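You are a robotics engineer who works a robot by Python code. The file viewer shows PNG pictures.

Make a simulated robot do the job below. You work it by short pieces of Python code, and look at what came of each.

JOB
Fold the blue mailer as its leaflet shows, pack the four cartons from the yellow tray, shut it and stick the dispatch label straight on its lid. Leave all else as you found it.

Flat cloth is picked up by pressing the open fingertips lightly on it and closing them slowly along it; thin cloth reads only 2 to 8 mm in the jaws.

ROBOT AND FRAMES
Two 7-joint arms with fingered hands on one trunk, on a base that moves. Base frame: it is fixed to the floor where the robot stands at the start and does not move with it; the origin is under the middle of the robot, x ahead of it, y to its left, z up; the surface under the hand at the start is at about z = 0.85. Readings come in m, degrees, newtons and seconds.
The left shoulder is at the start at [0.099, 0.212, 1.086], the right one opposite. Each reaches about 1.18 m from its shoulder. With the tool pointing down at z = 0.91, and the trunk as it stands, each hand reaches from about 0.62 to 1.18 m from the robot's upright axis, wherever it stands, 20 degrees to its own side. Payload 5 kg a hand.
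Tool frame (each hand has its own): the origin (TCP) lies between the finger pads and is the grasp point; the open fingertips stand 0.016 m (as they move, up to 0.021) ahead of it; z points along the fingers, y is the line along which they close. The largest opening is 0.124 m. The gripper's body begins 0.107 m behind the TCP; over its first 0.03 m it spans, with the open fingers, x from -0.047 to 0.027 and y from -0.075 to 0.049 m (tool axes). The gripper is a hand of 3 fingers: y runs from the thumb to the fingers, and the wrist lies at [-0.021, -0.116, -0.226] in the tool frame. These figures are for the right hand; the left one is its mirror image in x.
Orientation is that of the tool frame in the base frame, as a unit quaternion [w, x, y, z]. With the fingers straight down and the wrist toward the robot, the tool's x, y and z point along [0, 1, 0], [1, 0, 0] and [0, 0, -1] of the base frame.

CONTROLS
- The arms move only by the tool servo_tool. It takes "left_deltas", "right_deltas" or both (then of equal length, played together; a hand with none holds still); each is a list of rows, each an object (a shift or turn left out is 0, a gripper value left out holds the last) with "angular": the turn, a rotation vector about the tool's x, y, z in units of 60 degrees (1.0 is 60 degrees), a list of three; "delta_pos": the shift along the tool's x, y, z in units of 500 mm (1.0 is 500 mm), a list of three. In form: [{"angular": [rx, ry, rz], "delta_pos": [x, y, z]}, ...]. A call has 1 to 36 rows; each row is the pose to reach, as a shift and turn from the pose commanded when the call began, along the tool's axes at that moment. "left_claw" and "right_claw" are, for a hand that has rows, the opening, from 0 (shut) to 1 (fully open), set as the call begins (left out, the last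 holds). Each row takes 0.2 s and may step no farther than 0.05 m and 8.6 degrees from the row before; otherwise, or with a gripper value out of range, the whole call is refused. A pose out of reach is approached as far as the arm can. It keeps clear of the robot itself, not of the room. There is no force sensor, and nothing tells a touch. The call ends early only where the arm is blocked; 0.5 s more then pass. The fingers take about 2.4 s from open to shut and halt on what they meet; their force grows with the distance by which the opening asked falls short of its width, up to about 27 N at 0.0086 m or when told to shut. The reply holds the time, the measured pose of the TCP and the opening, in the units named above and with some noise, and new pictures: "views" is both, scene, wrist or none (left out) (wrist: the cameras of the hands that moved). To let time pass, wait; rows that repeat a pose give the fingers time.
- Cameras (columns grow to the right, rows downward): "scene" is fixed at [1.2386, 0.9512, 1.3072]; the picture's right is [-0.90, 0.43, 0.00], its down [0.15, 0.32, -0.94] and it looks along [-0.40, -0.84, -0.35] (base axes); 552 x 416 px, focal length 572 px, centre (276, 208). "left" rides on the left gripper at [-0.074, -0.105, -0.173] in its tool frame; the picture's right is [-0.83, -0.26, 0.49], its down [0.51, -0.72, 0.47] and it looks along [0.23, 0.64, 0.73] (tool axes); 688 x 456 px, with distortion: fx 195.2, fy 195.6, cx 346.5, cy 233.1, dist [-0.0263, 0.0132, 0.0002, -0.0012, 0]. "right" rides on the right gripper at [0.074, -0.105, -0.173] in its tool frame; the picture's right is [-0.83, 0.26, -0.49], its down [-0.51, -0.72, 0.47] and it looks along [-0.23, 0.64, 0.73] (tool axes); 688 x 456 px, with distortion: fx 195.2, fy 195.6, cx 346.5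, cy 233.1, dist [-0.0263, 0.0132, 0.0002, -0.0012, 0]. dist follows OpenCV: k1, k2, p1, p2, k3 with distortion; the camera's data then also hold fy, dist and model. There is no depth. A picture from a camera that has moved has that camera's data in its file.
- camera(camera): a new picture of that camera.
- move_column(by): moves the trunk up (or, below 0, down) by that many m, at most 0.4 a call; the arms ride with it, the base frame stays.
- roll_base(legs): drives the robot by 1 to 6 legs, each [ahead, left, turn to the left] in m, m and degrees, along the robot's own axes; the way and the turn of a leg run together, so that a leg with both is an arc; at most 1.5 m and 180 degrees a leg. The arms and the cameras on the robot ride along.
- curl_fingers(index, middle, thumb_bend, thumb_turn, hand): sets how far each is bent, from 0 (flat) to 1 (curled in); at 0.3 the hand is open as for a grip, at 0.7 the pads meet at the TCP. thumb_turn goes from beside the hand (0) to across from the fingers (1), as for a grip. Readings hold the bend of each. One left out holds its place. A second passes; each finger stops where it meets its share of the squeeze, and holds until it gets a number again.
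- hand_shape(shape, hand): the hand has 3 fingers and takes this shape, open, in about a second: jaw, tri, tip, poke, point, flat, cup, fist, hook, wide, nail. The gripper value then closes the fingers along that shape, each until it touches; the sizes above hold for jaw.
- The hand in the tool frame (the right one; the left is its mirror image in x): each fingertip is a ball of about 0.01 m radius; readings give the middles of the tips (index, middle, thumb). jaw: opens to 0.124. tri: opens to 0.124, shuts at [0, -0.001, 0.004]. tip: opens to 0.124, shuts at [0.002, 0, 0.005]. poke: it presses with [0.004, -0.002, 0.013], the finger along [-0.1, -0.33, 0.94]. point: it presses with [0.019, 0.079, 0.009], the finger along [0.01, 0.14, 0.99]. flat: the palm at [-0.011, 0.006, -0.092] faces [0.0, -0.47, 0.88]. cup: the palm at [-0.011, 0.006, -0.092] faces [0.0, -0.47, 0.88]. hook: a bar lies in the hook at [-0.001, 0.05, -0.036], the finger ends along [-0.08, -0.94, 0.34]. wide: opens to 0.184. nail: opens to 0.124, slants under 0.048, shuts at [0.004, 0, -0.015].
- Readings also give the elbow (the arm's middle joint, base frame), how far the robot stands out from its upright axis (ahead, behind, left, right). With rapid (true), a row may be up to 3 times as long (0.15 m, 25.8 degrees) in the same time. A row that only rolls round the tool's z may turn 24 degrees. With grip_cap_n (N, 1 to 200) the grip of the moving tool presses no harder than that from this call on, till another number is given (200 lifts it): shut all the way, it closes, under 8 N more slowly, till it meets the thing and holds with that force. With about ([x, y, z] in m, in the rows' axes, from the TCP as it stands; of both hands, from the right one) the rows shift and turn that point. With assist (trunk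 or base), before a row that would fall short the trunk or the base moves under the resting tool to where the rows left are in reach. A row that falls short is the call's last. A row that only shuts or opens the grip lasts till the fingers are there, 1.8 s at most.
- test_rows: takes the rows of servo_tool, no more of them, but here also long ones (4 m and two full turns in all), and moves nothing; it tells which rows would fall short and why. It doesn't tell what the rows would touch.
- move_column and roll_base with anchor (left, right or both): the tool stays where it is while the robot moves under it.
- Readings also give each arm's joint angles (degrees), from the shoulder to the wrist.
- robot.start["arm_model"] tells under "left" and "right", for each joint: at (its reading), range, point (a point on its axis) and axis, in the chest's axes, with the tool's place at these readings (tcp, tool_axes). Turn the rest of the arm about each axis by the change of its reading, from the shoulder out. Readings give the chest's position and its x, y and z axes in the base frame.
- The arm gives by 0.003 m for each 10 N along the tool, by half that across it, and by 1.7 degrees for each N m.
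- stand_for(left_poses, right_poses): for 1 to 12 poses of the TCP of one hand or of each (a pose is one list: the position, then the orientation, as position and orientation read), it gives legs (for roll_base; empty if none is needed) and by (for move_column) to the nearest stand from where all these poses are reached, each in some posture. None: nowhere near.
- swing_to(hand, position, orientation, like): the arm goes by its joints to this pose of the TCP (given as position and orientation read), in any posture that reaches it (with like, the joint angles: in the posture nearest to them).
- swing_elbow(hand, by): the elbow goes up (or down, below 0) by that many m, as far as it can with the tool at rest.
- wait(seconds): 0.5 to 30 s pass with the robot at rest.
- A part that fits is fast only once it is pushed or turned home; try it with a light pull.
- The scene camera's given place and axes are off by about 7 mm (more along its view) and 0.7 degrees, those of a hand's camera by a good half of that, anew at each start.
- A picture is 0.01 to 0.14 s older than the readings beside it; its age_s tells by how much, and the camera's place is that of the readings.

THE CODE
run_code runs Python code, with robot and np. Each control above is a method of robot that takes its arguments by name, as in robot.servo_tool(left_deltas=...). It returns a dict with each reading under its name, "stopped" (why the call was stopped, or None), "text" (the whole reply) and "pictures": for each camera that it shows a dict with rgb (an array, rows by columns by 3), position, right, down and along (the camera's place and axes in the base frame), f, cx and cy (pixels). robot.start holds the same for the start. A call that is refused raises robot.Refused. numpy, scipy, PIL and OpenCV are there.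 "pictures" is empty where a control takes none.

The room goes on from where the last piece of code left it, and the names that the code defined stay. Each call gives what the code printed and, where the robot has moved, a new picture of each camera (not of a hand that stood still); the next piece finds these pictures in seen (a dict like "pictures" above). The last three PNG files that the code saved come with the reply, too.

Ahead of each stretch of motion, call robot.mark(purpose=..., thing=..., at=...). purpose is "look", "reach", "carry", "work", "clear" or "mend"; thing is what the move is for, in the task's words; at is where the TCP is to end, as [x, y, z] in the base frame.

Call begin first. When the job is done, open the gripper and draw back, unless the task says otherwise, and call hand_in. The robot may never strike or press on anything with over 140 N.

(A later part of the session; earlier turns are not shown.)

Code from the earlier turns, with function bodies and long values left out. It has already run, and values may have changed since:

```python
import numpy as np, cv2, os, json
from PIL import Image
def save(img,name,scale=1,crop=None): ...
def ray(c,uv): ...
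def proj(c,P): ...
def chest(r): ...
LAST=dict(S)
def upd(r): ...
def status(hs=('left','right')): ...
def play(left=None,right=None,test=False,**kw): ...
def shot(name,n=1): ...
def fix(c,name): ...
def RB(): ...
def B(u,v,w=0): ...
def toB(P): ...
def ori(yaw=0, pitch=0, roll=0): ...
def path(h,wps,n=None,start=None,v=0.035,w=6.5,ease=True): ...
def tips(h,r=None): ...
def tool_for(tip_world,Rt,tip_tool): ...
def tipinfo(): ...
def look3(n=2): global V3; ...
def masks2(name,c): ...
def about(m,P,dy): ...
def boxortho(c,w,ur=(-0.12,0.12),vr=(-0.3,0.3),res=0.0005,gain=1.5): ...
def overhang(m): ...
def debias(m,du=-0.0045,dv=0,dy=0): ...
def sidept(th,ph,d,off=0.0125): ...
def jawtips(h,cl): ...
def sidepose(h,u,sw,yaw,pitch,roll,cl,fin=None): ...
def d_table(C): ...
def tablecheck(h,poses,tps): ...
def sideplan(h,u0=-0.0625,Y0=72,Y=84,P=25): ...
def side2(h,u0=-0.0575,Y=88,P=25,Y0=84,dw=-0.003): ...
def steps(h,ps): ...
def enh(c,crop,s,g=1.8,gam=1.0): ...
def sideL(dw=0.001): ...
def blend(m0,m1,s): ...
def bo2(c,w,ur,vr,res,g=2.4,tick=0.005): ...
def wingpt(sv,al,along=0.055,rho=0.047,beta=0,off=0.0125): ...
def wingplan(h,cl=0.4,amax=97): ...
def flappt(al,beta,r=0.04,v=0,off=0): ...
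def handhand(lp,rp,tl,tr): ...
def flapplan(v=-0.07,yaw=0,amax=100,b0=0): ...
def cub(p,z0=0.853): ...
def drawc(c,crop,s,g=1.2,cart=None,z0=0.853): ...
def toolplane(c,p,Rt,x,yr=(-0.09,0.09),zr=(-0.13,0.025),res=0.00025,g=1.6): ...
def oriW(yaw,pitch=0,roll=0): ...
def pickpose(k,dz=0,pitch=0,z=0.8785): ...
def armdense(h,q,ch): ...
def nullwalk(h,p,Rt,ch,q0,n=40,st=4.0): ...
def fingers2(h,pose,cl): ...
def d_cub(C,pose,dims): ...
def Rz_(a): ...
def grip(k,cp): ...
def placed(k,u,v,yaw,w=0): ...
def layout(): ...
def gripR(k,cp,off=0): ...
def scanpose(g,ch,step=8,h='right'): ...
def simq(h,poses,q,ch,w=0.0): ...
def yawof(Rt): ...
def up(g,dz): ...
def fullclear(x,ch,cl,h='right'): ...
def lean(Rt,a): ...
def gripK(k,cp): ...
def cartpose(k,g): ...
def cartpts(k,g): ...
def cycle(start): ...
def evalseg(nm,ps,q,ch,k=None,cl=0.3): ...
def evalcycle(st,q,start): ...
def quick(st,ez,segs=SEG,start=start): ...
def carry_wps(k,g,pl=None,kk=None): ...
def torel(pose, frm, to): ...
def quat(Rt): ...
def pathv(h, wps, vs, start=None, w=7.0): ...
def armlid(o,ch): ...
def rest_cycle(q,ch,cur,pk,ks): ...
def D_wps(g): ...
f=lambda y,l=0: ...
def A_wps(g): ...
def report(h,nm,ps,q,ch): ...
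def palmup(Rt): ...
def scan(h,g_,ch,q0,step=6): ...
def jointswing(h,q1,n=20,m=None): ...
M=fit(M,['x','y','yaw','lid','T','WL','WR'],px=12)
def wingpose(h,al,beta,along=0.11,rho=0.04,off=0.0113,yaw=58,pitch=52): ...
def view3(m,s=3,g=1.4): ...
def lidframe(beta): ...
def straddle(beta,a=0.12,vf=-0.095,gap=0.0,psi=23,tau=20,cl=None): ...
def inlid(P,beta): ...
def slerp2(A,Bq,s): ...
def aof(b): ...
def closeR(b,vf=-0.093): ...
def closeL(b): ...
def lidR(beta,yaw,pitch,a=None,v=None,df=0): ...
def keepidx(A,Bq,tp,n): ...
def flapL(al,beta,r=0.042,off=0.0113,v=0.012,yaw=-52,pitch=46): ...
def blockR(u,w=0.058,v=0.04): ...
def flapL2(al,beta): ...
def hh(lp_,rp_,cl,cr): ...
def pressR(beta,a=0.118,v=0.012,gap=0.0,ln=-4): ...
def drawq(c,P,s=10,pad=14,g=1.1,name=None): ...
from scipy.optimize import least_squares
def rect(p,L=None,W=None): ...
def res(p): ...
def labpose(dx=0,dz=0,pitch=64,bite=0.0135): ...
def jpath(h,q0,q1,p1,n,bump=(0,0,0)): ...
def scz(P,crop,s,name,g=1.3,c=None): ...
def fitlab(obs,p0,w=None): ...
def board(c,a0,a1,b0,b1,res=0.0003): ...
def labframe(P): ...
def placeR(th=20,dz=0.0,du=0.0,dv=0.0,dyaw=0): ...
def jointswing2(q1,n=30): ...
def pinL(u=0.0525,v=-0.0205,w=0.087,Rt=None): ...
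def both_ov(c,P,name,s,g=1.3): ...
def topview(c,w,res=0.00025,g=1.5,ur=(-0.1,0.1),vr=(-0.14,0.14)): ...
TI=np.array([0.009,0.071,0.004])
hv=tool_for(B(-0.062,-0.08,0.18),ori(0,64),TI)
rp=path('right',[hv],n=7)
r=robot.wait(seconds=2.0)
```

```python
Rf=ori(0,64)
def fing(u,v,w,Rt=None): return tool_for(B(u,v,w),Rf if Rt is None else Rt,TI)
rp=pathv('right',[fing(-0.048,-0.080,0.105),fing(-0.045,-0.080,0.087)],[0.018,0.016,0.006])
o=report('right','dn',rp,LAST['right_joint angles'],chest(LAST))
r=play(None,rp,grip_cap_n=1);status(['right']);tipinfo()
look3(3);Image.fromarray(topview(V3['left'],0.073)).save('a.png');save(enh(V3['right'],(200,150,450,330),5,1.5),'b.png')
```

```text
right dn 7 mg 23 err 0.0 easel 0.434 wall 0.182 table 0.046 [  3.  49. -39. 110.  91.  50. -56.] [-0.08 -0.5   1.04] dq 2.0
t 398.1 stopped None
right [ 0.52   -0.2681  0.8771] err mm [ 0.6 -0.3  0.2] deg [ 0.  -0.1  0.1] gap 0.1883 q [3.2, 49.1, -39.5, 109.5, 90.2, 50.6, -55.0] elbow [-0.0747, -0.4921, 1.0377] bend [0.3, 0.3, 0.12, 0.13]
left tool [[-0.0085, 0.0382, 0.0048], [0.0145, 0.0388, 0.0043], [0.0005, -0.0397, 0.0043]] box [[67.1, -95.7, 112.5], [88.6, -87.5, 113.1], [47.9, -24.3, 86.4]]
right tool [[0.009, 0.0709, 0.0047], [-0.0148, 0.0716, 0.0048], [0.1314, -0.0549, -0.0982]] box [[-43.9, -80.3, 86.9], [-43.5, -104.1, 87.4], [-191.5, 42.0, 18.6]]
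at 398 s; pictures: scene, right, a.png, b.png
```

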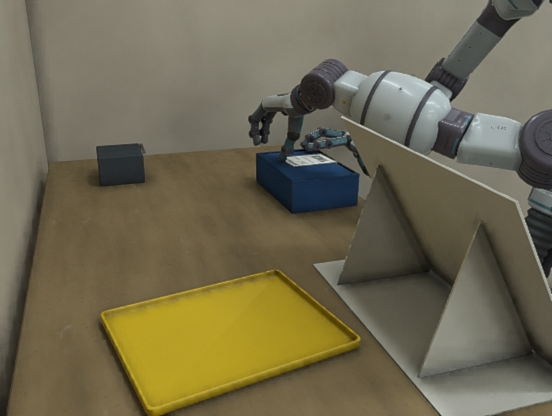

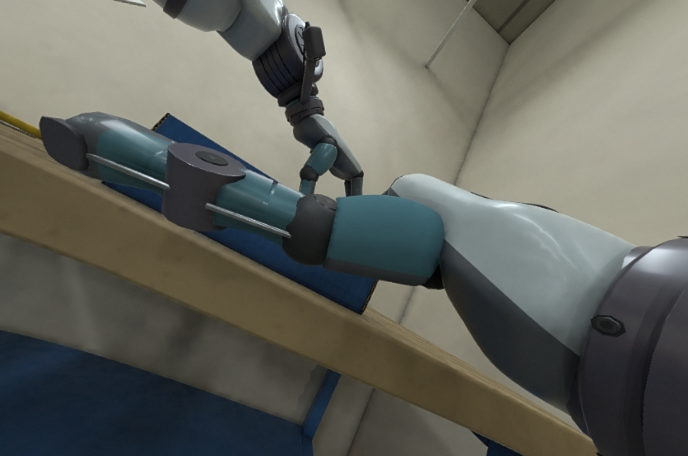

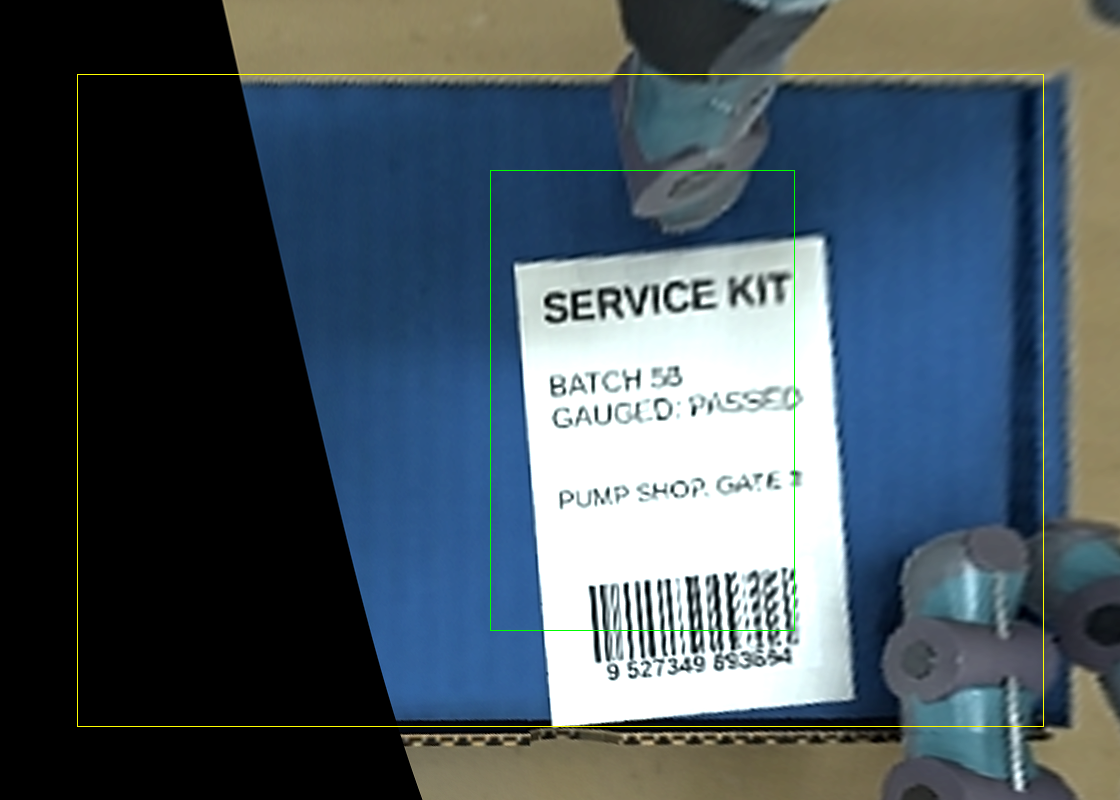

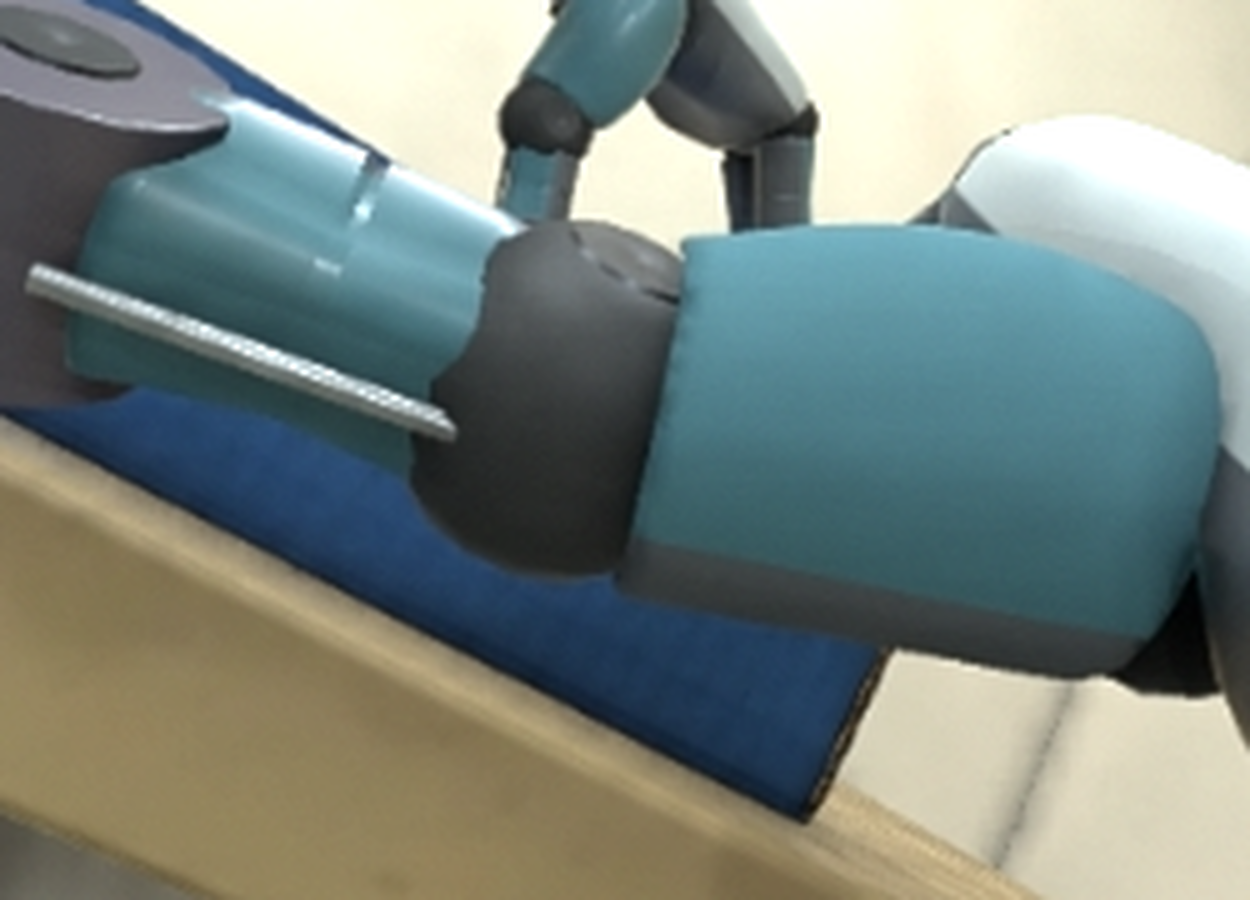

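```python
r=robot.curl_fingers(hand='right',index=0.38);upd(r);status(['right']);tipinfo()
```

```text
t 399.0 stopped None
right [ 0.5201 -0.2682  0.8767] err mm [ 0.7 -0.4 -0.2] deg [ 0.  -0.1  0.1] gap 0.1884 q [3.2, 49.0, -39.5, 109.5, 90.3, 50.6, -55.0] elbow [-0.0747, -0.4978, 1.0378] bend [0.3, 0.3, 0.12, 0.14]
left tool [[-0.0085, 0.0382, 0.0048], [0.0145, 0.0388, 0.0043], [0.0005, -0.0397, 0.0043]] box [[66.9, -95.7, 112.1], [88.4, -87.4, 112.7], [47.7, -24.2, 86.2]]
right tool [[0.009, 0.0709, 0.0047], [-0.0148, 0.0716, 0.0048], [0.1306, -0.0544, -0.0981]] box [[-43.8, -80.4, 86.5], [-43.4, -104.2, 87.0], [-191.1, 41.1, 18.6]]
at 399 s; pictures: scene
```

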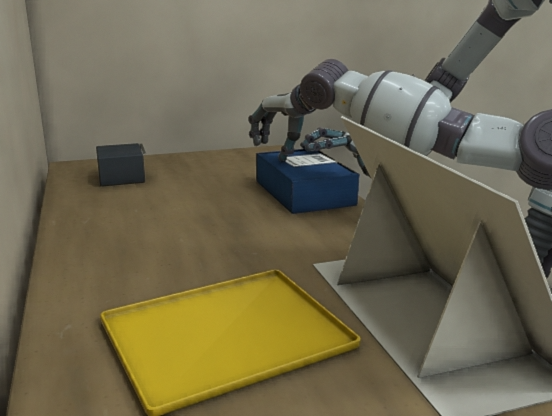

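```python
Rf=lean(ori(0,64),0)
r=play(None,[fing(-0.045,-0.080,w) for w in(0.084,0.082,0.0805,0.0795)]);status(['right']);tipinfo()
look3(2);Image.fromarray(topview(V3['left'],0.073)).save('a.png');save(enh(V3['left'],(440,190,560,290),9,1.6),'b.png')
```

```text
t 400.3 stopped None
right [ 0.52   -0.2693  0.8691] err mm [ 0.6 -1.5 -0.3] deg [ 0.  -0.1  0.1] gap 0.1884 q [3.3, 48.6, -39.8, 108.4, 89.3, 50.8, -54.0] elbow [-0.0739, -0.4955, 1.0327] bend [0.3, 0.3, 0.12, 0.14]
left tool [[-0.0085, 0.0382, 0.0048], [0.0145, 0.0388, 0.0043], [0.0002, -0.0402, 0.0032]] box [[67.0, -95.7, 112.1], [88.5, -87.5, 112.7], [47.2, -23.6, 86.9]]
right tool [[0.009, 0.0709, 0.0047], [-0.0148, 0.0716, 0.0048], [0.1306, -0.0544, -0.0981]] box [[-43.8, -81.5, 78.9], [-43.4, -105.3, 79.4], [-191.1, 40.0, 11.0]]
at 400 s; pictures: scene, right, a.png, b.png
```

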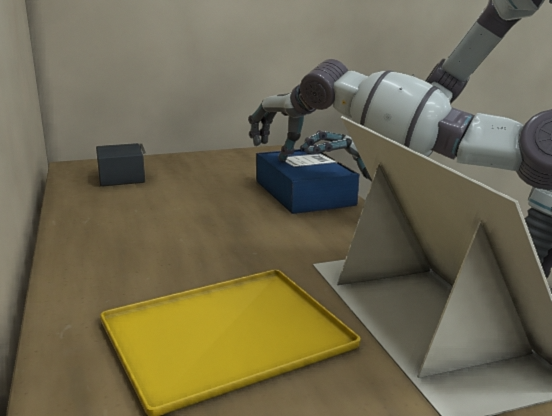

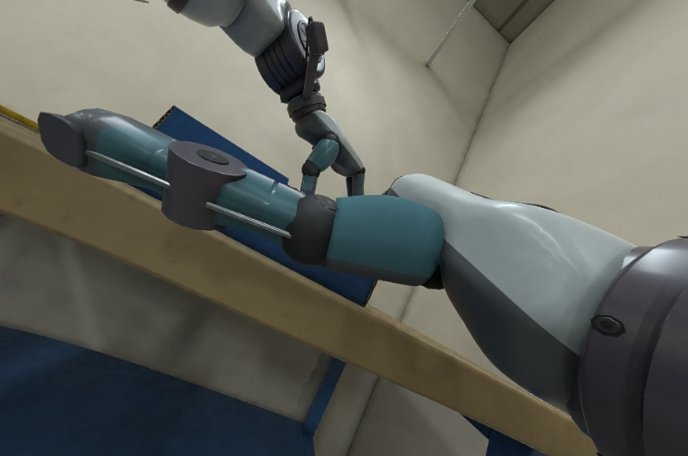

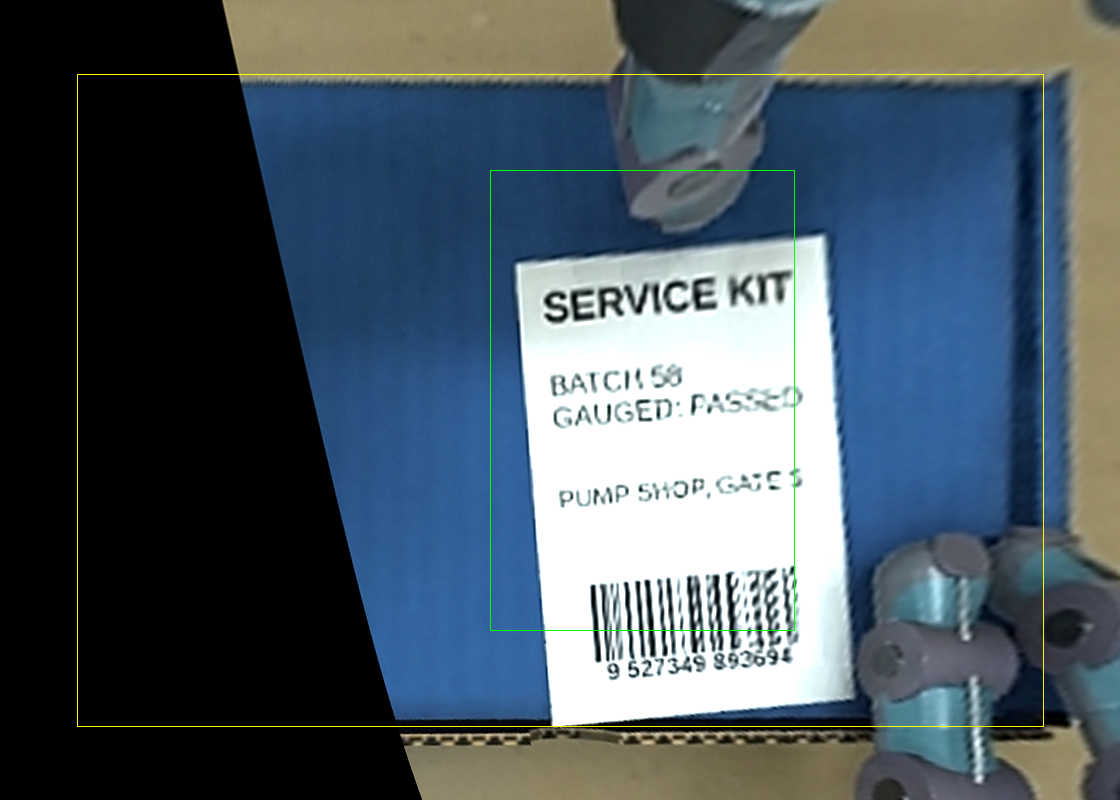

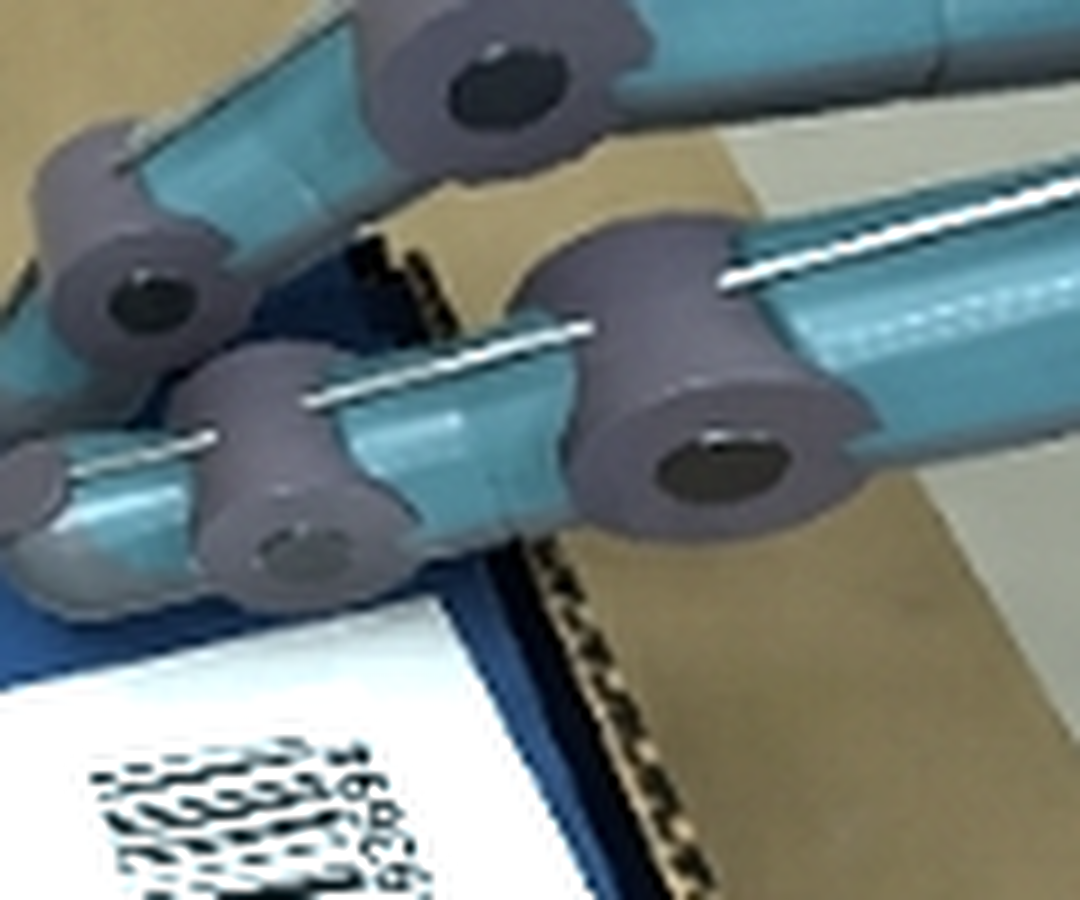

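```python
def labcorners(c,guess,thr=None):
    # subpixel edge fit of the white label; guess: 4 corners in the room
    g=c['rgb'].astype(float)[:,:,0];lines=[]
    from scipy.ndimage import map_coordinates
    cen=guess.mean(0);Ks=[]
    for i in range(4):
        a,b=guess[i],guess[(i+1)%4];S=np.linspace(0.08,0.92,40);pts=[]
        for s in S:
            P=a+(b-a)*s;u0=proj(c,P[None])[0];t=proj(c,(P+(b-a)*0.01)[None])[0]-u0;t/=np.linalg.norm(t);n=np.array([-t[1],t[0]])
            if n@(proj(c,cen[None])[0]-u0)>0: n=-n
            d=np.arange(-5,5.01,0.1);pr=map_coordinates(g,[u0[1]-0.5+n[1]*d,u0[0]-0.5+n[0]*d],order=1)
            hi,lo=np.percentile(pr[:25],70),pr[-15:].mean()
            if hi-lo<70 or lo>70: continue
            k=np.where(pr>(hi+lo)/2)[0]
            if len(k)==0 or k[-1]>=len(d)-1: continue
            pts.append(u0+n*(d[k[-1]]+0.05))
        Ks.append(np.array(pts))
    return Ks
def fitedges(c,p0,free=(0,1,2,3,4,5),L=0.115,W=0.076,it=2):
    p=np.array(p0,float)
    for _ in range(it):
        Ks=labcorners(c,rect(p,L,W));rays=[ray(c,k) if len(k) else np.zeros((0,3)) for k in Ks]
        def res(x):
            q=p.copy();q[list(free)]=x;P=rect(q,L,W)-c['position'];out=[]
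            for i in range(4):
                n=np.cross(P[i],P[(i+1)%4]);n/=np.linalg.norm(n);out.append(rays[i]@n*195)
            return np.concatenate(out)
        sol=least_squares(res,p[list(free)],x_scale=np.array([.001]*3+[1]*3)[list(free)],loss='soft_l1',f_scale=0.3);p[list(free)]=sol.x
    b=toB(p[:3]);print('n',[len(k) for k in Ks],'rms %.2f'%np.sqrt(np.mean(sol.fun**2)),'centre',b.round(4),'yaw %.2f pitch %.2f roll %.2f'%(p[3]-M['yaw'],p[4],p[5]));return p
cL=fix(shot('left',6),'left')
PLB=fitedges(cL,[*B(-0.02,-0.0315,0.073),M['yaw']+4.8,-2,0])
print(toB(rect(PLB,0.115,0.076)).round(4))
scz(tips('right')[:2],(420,200,520,290),10,'a.png',1.6,cL)
cS=fix(shot('scene',8),'scene');scz(np.r_[tips('right')[:2],rect(PLB,0.115,0.076)],(270,120,360,180),12,'b.png',1.5,cS)
```

```text
n [40, 40, 39, 40] rms 0.14 centre [-0.021  -0.0313  0.0733] yaw 5.19 pitch -1.75 roll -0.62
[[ 0.0396 -0.0639  0.0754]
 [ 0.0328  0.0118  0.0746]
 [-0.0817  0.0014  0.0711]
 [-0.0748 -0.0743  0.0719]]
at 400 s; pictures: a.png, b.png
```

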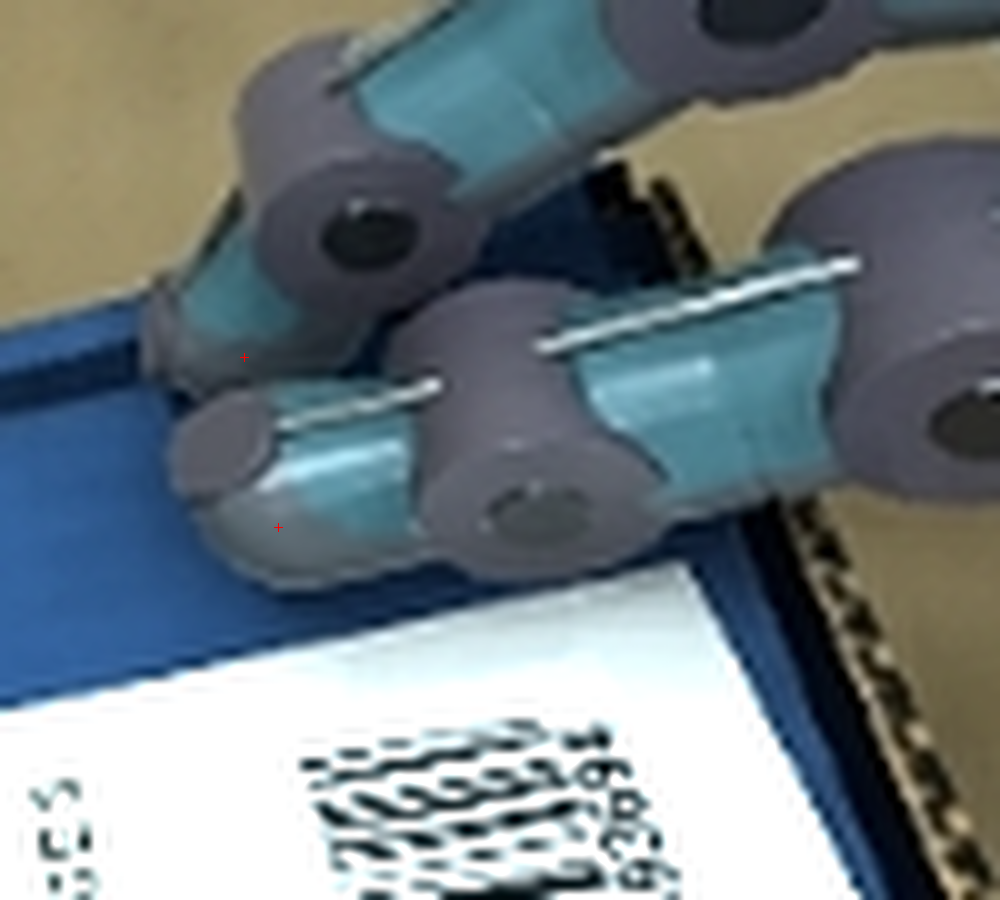

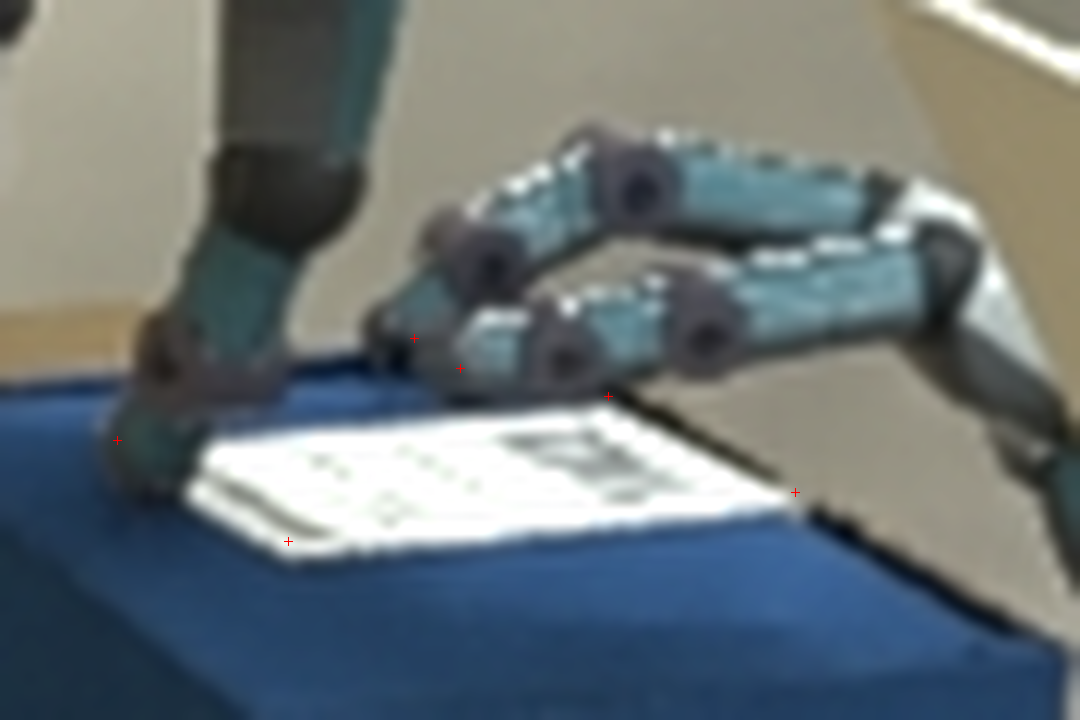

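```python
look3(3)
status(); tipinfo()
from PIL import Image
Image.fromarray(topview(V3['left'],0.073)).save('top.png')
Image.fromarray(cv2.resize(V3['right']['rgb'],None,fx=2,fy=2,interpolation=cv2.INTER_CUBIC)).save('r.png')
Image.fromarray(cv2.resize(V3['left']['rgb'],None,fx=2,fy=2,interpolation=cv2.INTER_CUBIC)).save('l.png')
```

```text
t 400.3 stopped None
left [ 0.6622 -0.2496  0.9556] err mm [-1.1 -1.1  3.7] deg [ 0.1  0.1 -0. ] gap 0.0579 q [53.9, 9.6, -51.5, 82.4, 58.7, -50.2, -21.7] elbow [0.3734, 0.2819, 1.0448] bend [0.51, 0.51, 0.51, 1.0]
right [ 0.52   -0.2693  0.8691] err mm [ 0.6 -1.5 -0.3] deg [ 0.  -0.1  0.1] gap 0.1884 q [3.3, 48.6, -39.8, 108.4, 89.3, 50.8, -54.0] elbow [-0.0739, -0.4955, 1.0327] bend [0.3, 0.3, 0.12, 0.14]
left tool [[-0.0085, 0.0382, 0.0048], [0.0145, 0.0388, 0.0043], [0.0002, -0.0402, 0.0032]] box [[67.0, -95.7, 112.1], [88.5, -87.5, 112.7], [47.2, -23.6, 86.9]]
right tool [[0.009, 0.0709, 0.0047], [-0.0148, 0.0716, 0.0048], [0.1306, -0.0544, -0.0981]] box [[-43.8, -81.5, 78.9], [-43.4, -105.3, 79.4], [-191.1, 40.0, 11.0]]
at 400 s; pictures: top.png, r.png, l.png
```

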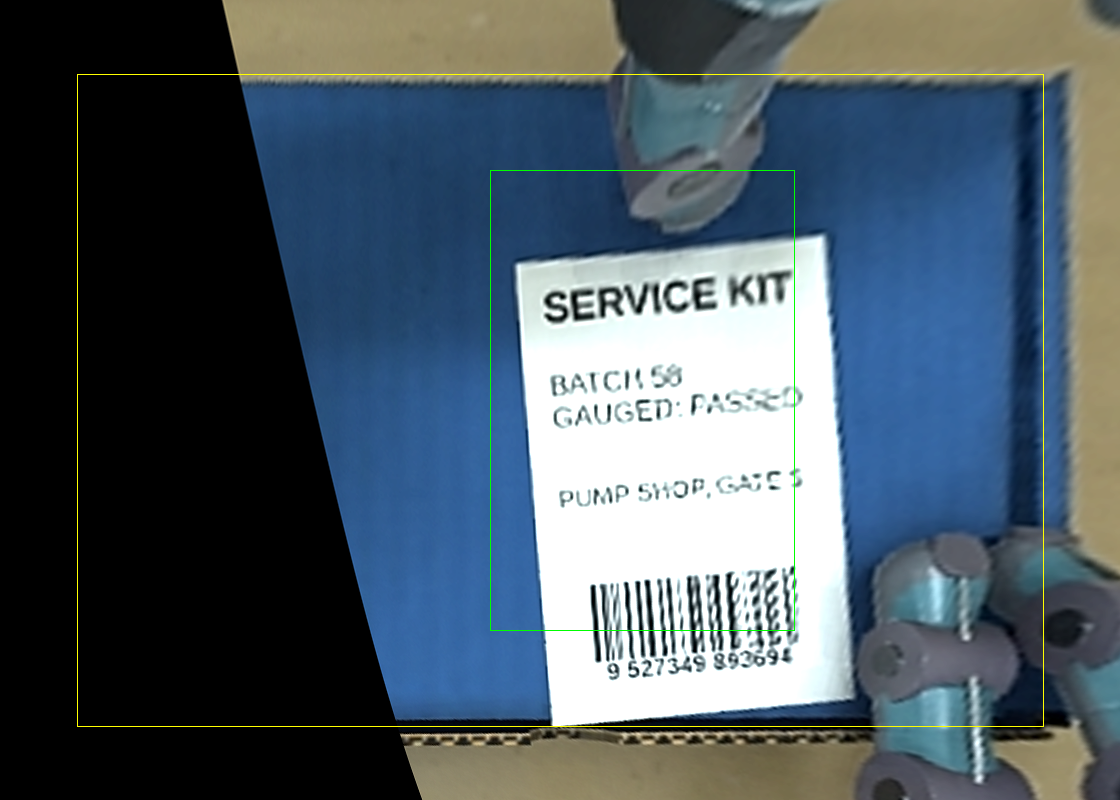

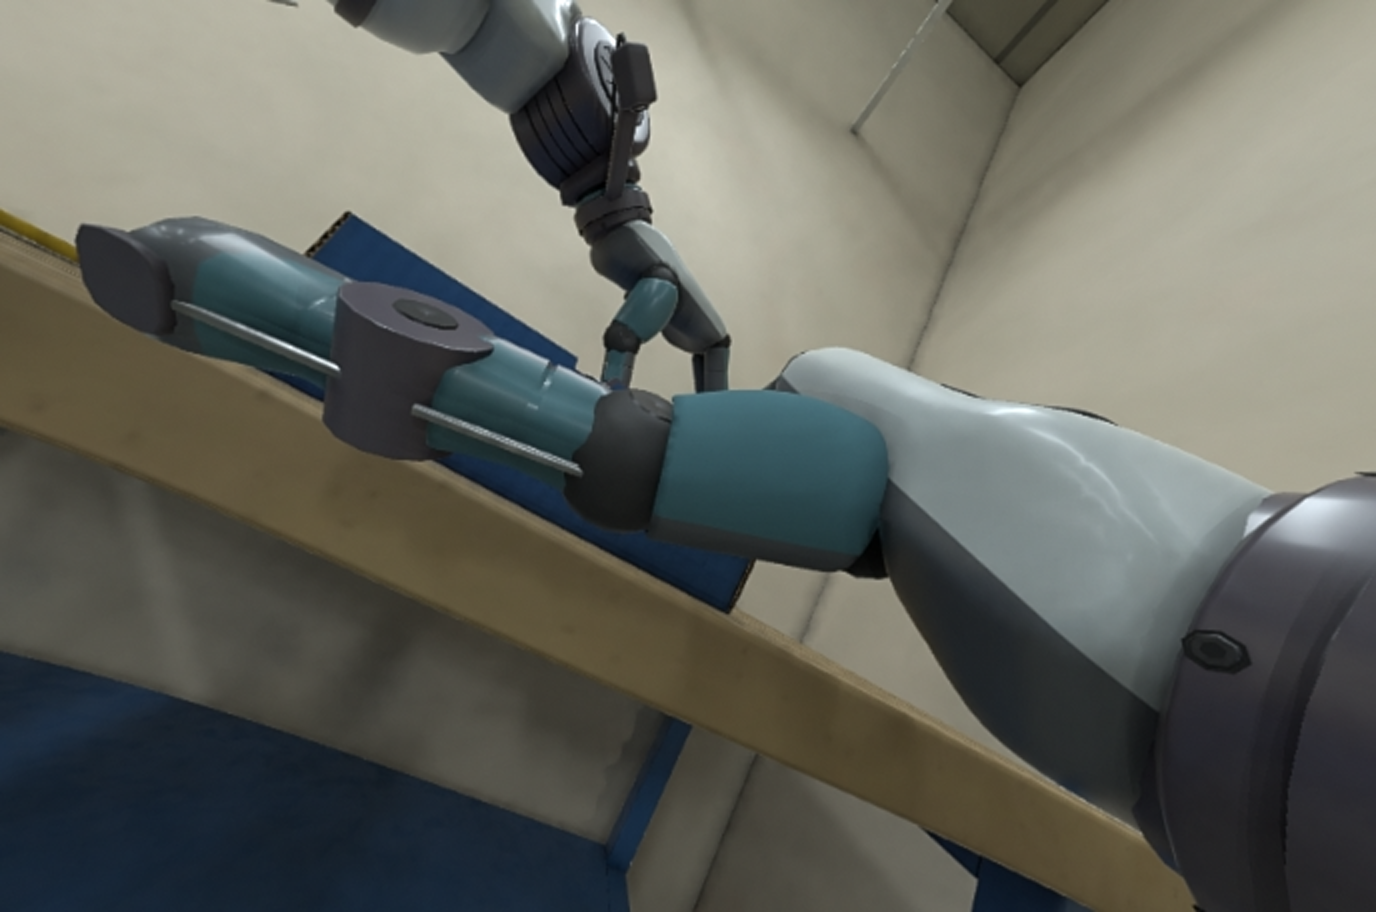

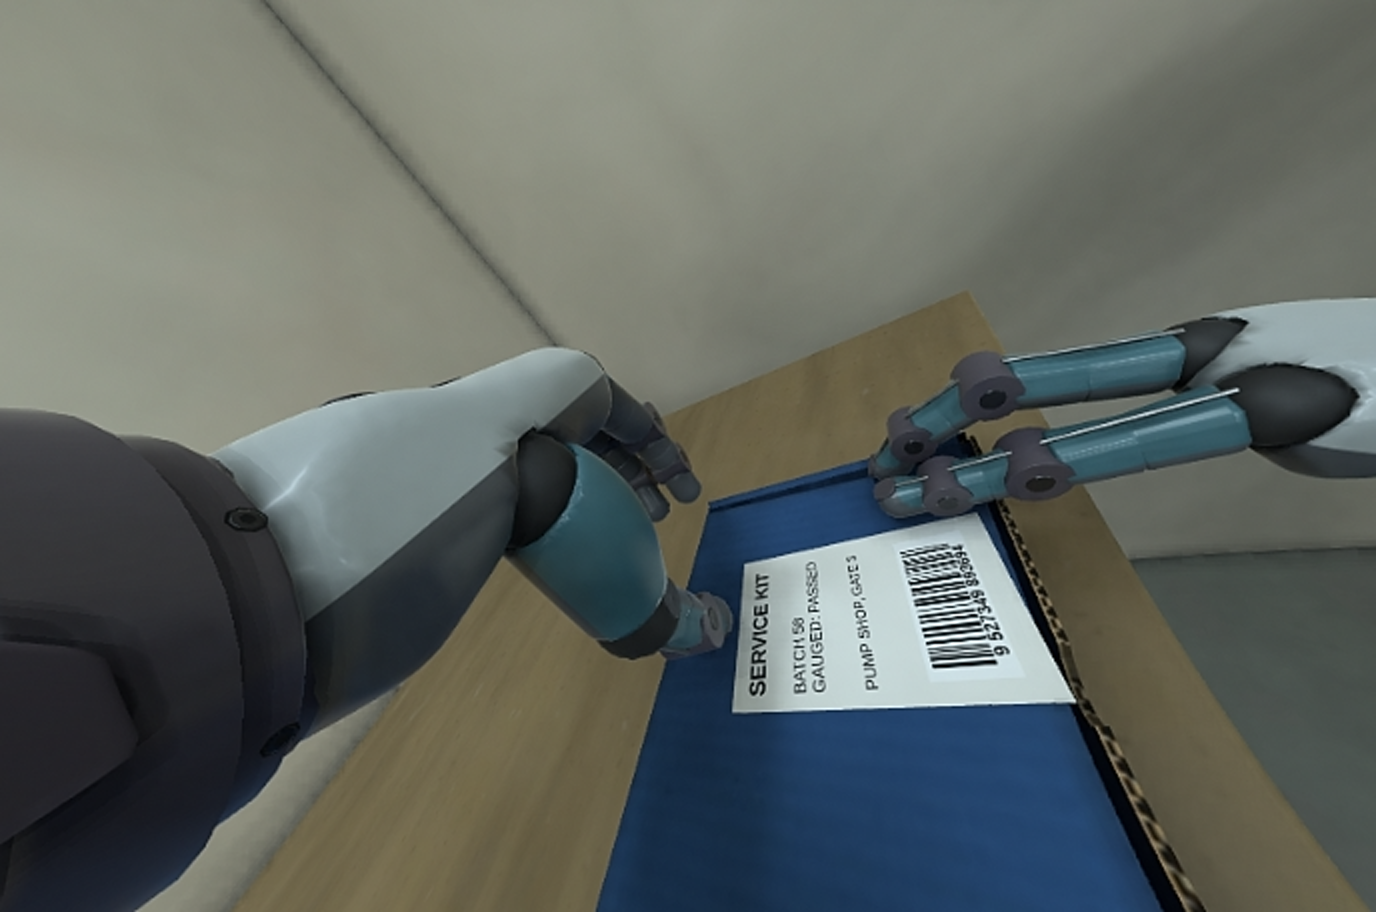

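```python
tgt=fing(-0.045,-0.070,0.0795)
robot.mark(purpose='mend',thing='dispatch label',at=[float(x) for x in tgt[0]])
r=play(right=path('right',[tgt],n=5))
status(['right']);tipinfo()
c=fix(shot('left',5),'left')
p=fitedges(c,PLB)
Image.fromarray(topview(c,0.073)).save('top.png')
Image.fromarray(cv2.resize(c['rgb'][140:400,330:688],None,fx=4,fy=4,interpolation=cv2.INTER_CUBIC)).save('l.png')
```

```text
t 401.6 stopped None
right [ 0.5216 -0.2583  0.8704] err mm [ 1.3 -0.5  1. ] deg [ 0.3 -0.4 -0.1] gap 0.1881 q [3.5, 47.5, -39.9, 108.7, 89.3, 50.7, -55.1] elbow [-0.0738, -0.4841, 1.0263] bend [0.31, 0.3, 0.12, 0.14]
left tool [[-0.0085, 0.0382, 0.0048], [0.0145, 0.0388, 0.0043], [0.0002, -0.0402, 0.0032]] box [[66.8, -95.7, 112.0], [88.3, -87.4, 112.7], [46.9, -23.5, 87.0]]
right tool [[0.0067, 0.0688, 0.0055], [-0.0148, 0.0716, 0.0048], [0.1306, -0.0544, -0.0981]] box [[-43.6, -73.1, 78.1], [-43.1, -94.6, 80.8], [-190.1, 51.5, 12.6]]
n [36, 40, 40, 35] rms 0.19 centre [-0.0194 -0.0276  0.0731] yaw 3.14 pitch -1.94 roll -0.57
at 402 s; pictures: scene, right, top.png, l.png
```

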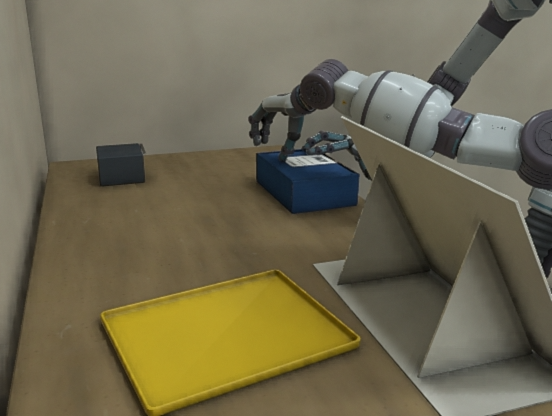

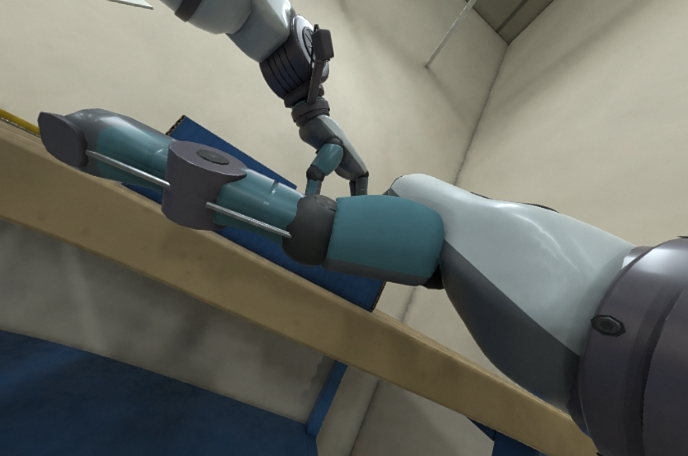

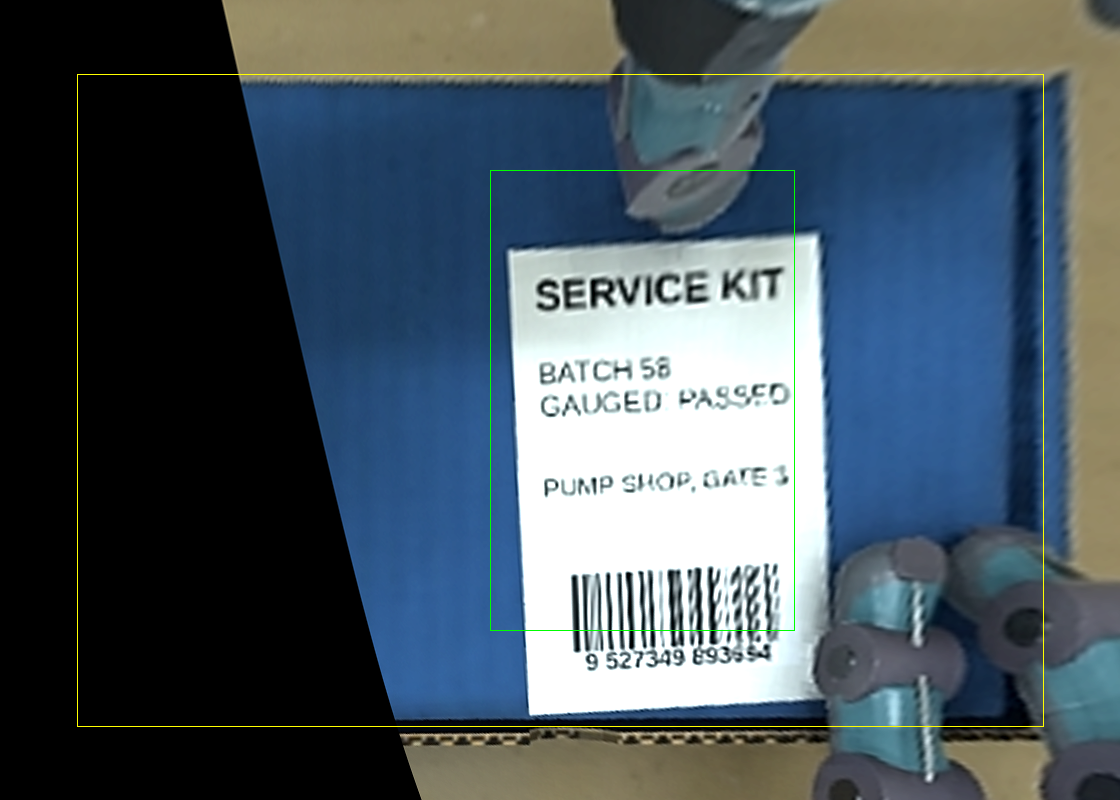

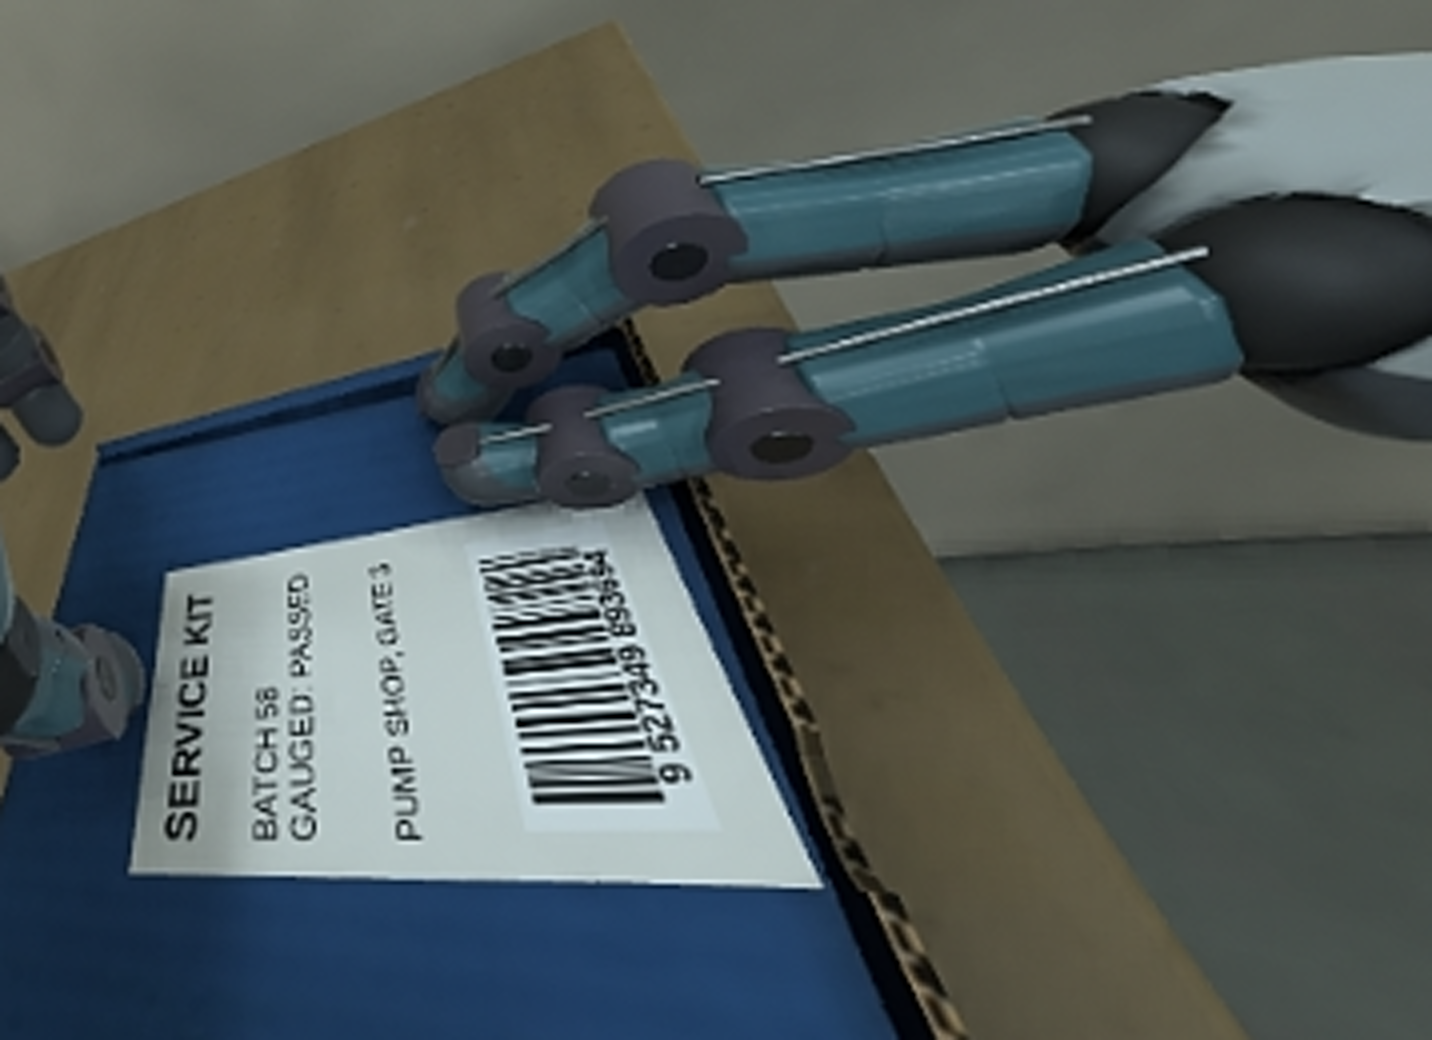

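```python
PLB=p.copy()
tgt=fing(-0.045,-0.0645,0.0795)
robot.mark(purpose='mend',thing='dispatch label',at=[float(x) for x in tgt[0]])
r=play(right=path('right',[tgt],n=3))
status(['right']);tipinfo()
c=fix(shot('left',5),'left')
g=PLB.copy();g[:3]+=RB()@np.array([0,0.003,0]);g[3]-=2
p=fitedges(c,g,it=3)
Image.fromarray(topview(c,0.073)).save('top.png')
Image.fromarray(cv2.resize(c['rgb'][140:400,330:688],None,fx=4,fy=4,interpolation=cv2.INTER_CUBIC)).save('l.png')
```

```text
t 402.7 stopped None
right [ 0.5217 -0.2534  0.8718] err mm [ 0.9 -1.1  2.4] deg [ 0.3 -0.3 -0.1] gap 0.1877 q [3.5, 47.0, -40.0, 108.9, 89.4, 50.7, -55.9] elbow [-0.0759, -0.4829, 1.0269] bend [0.31, 0.3, 0.12, 0.14]
left tool [[-0.0085, 0.0382, 0.0048], [0.0145, 0.0388, 0.0043], [0.0001, -0.0401, 0.004]] box [[67.1, -95.4, 112.2], [88.6, -87.1, 112.9], [47.3, -23.7, 86.5]]
right tool [[0.007, 0.0684, 0.0046], [-0.0148, 0.0716, 0.0048], [0.1306, -0.0544, -0.0981]] box [[-44.9, -67.8, 79.5], [-43.4, -89.7, 82.2], [-190.6, 56.3, 14.0]]
n [29, 40, 40, 34] rms 0.22 centre [-0.0179 -0.0242  0.0732] yaw 0.37 pitch -1.77 roll -0.48
at 403 s; pictures: scene, right, top.png, l.png
```

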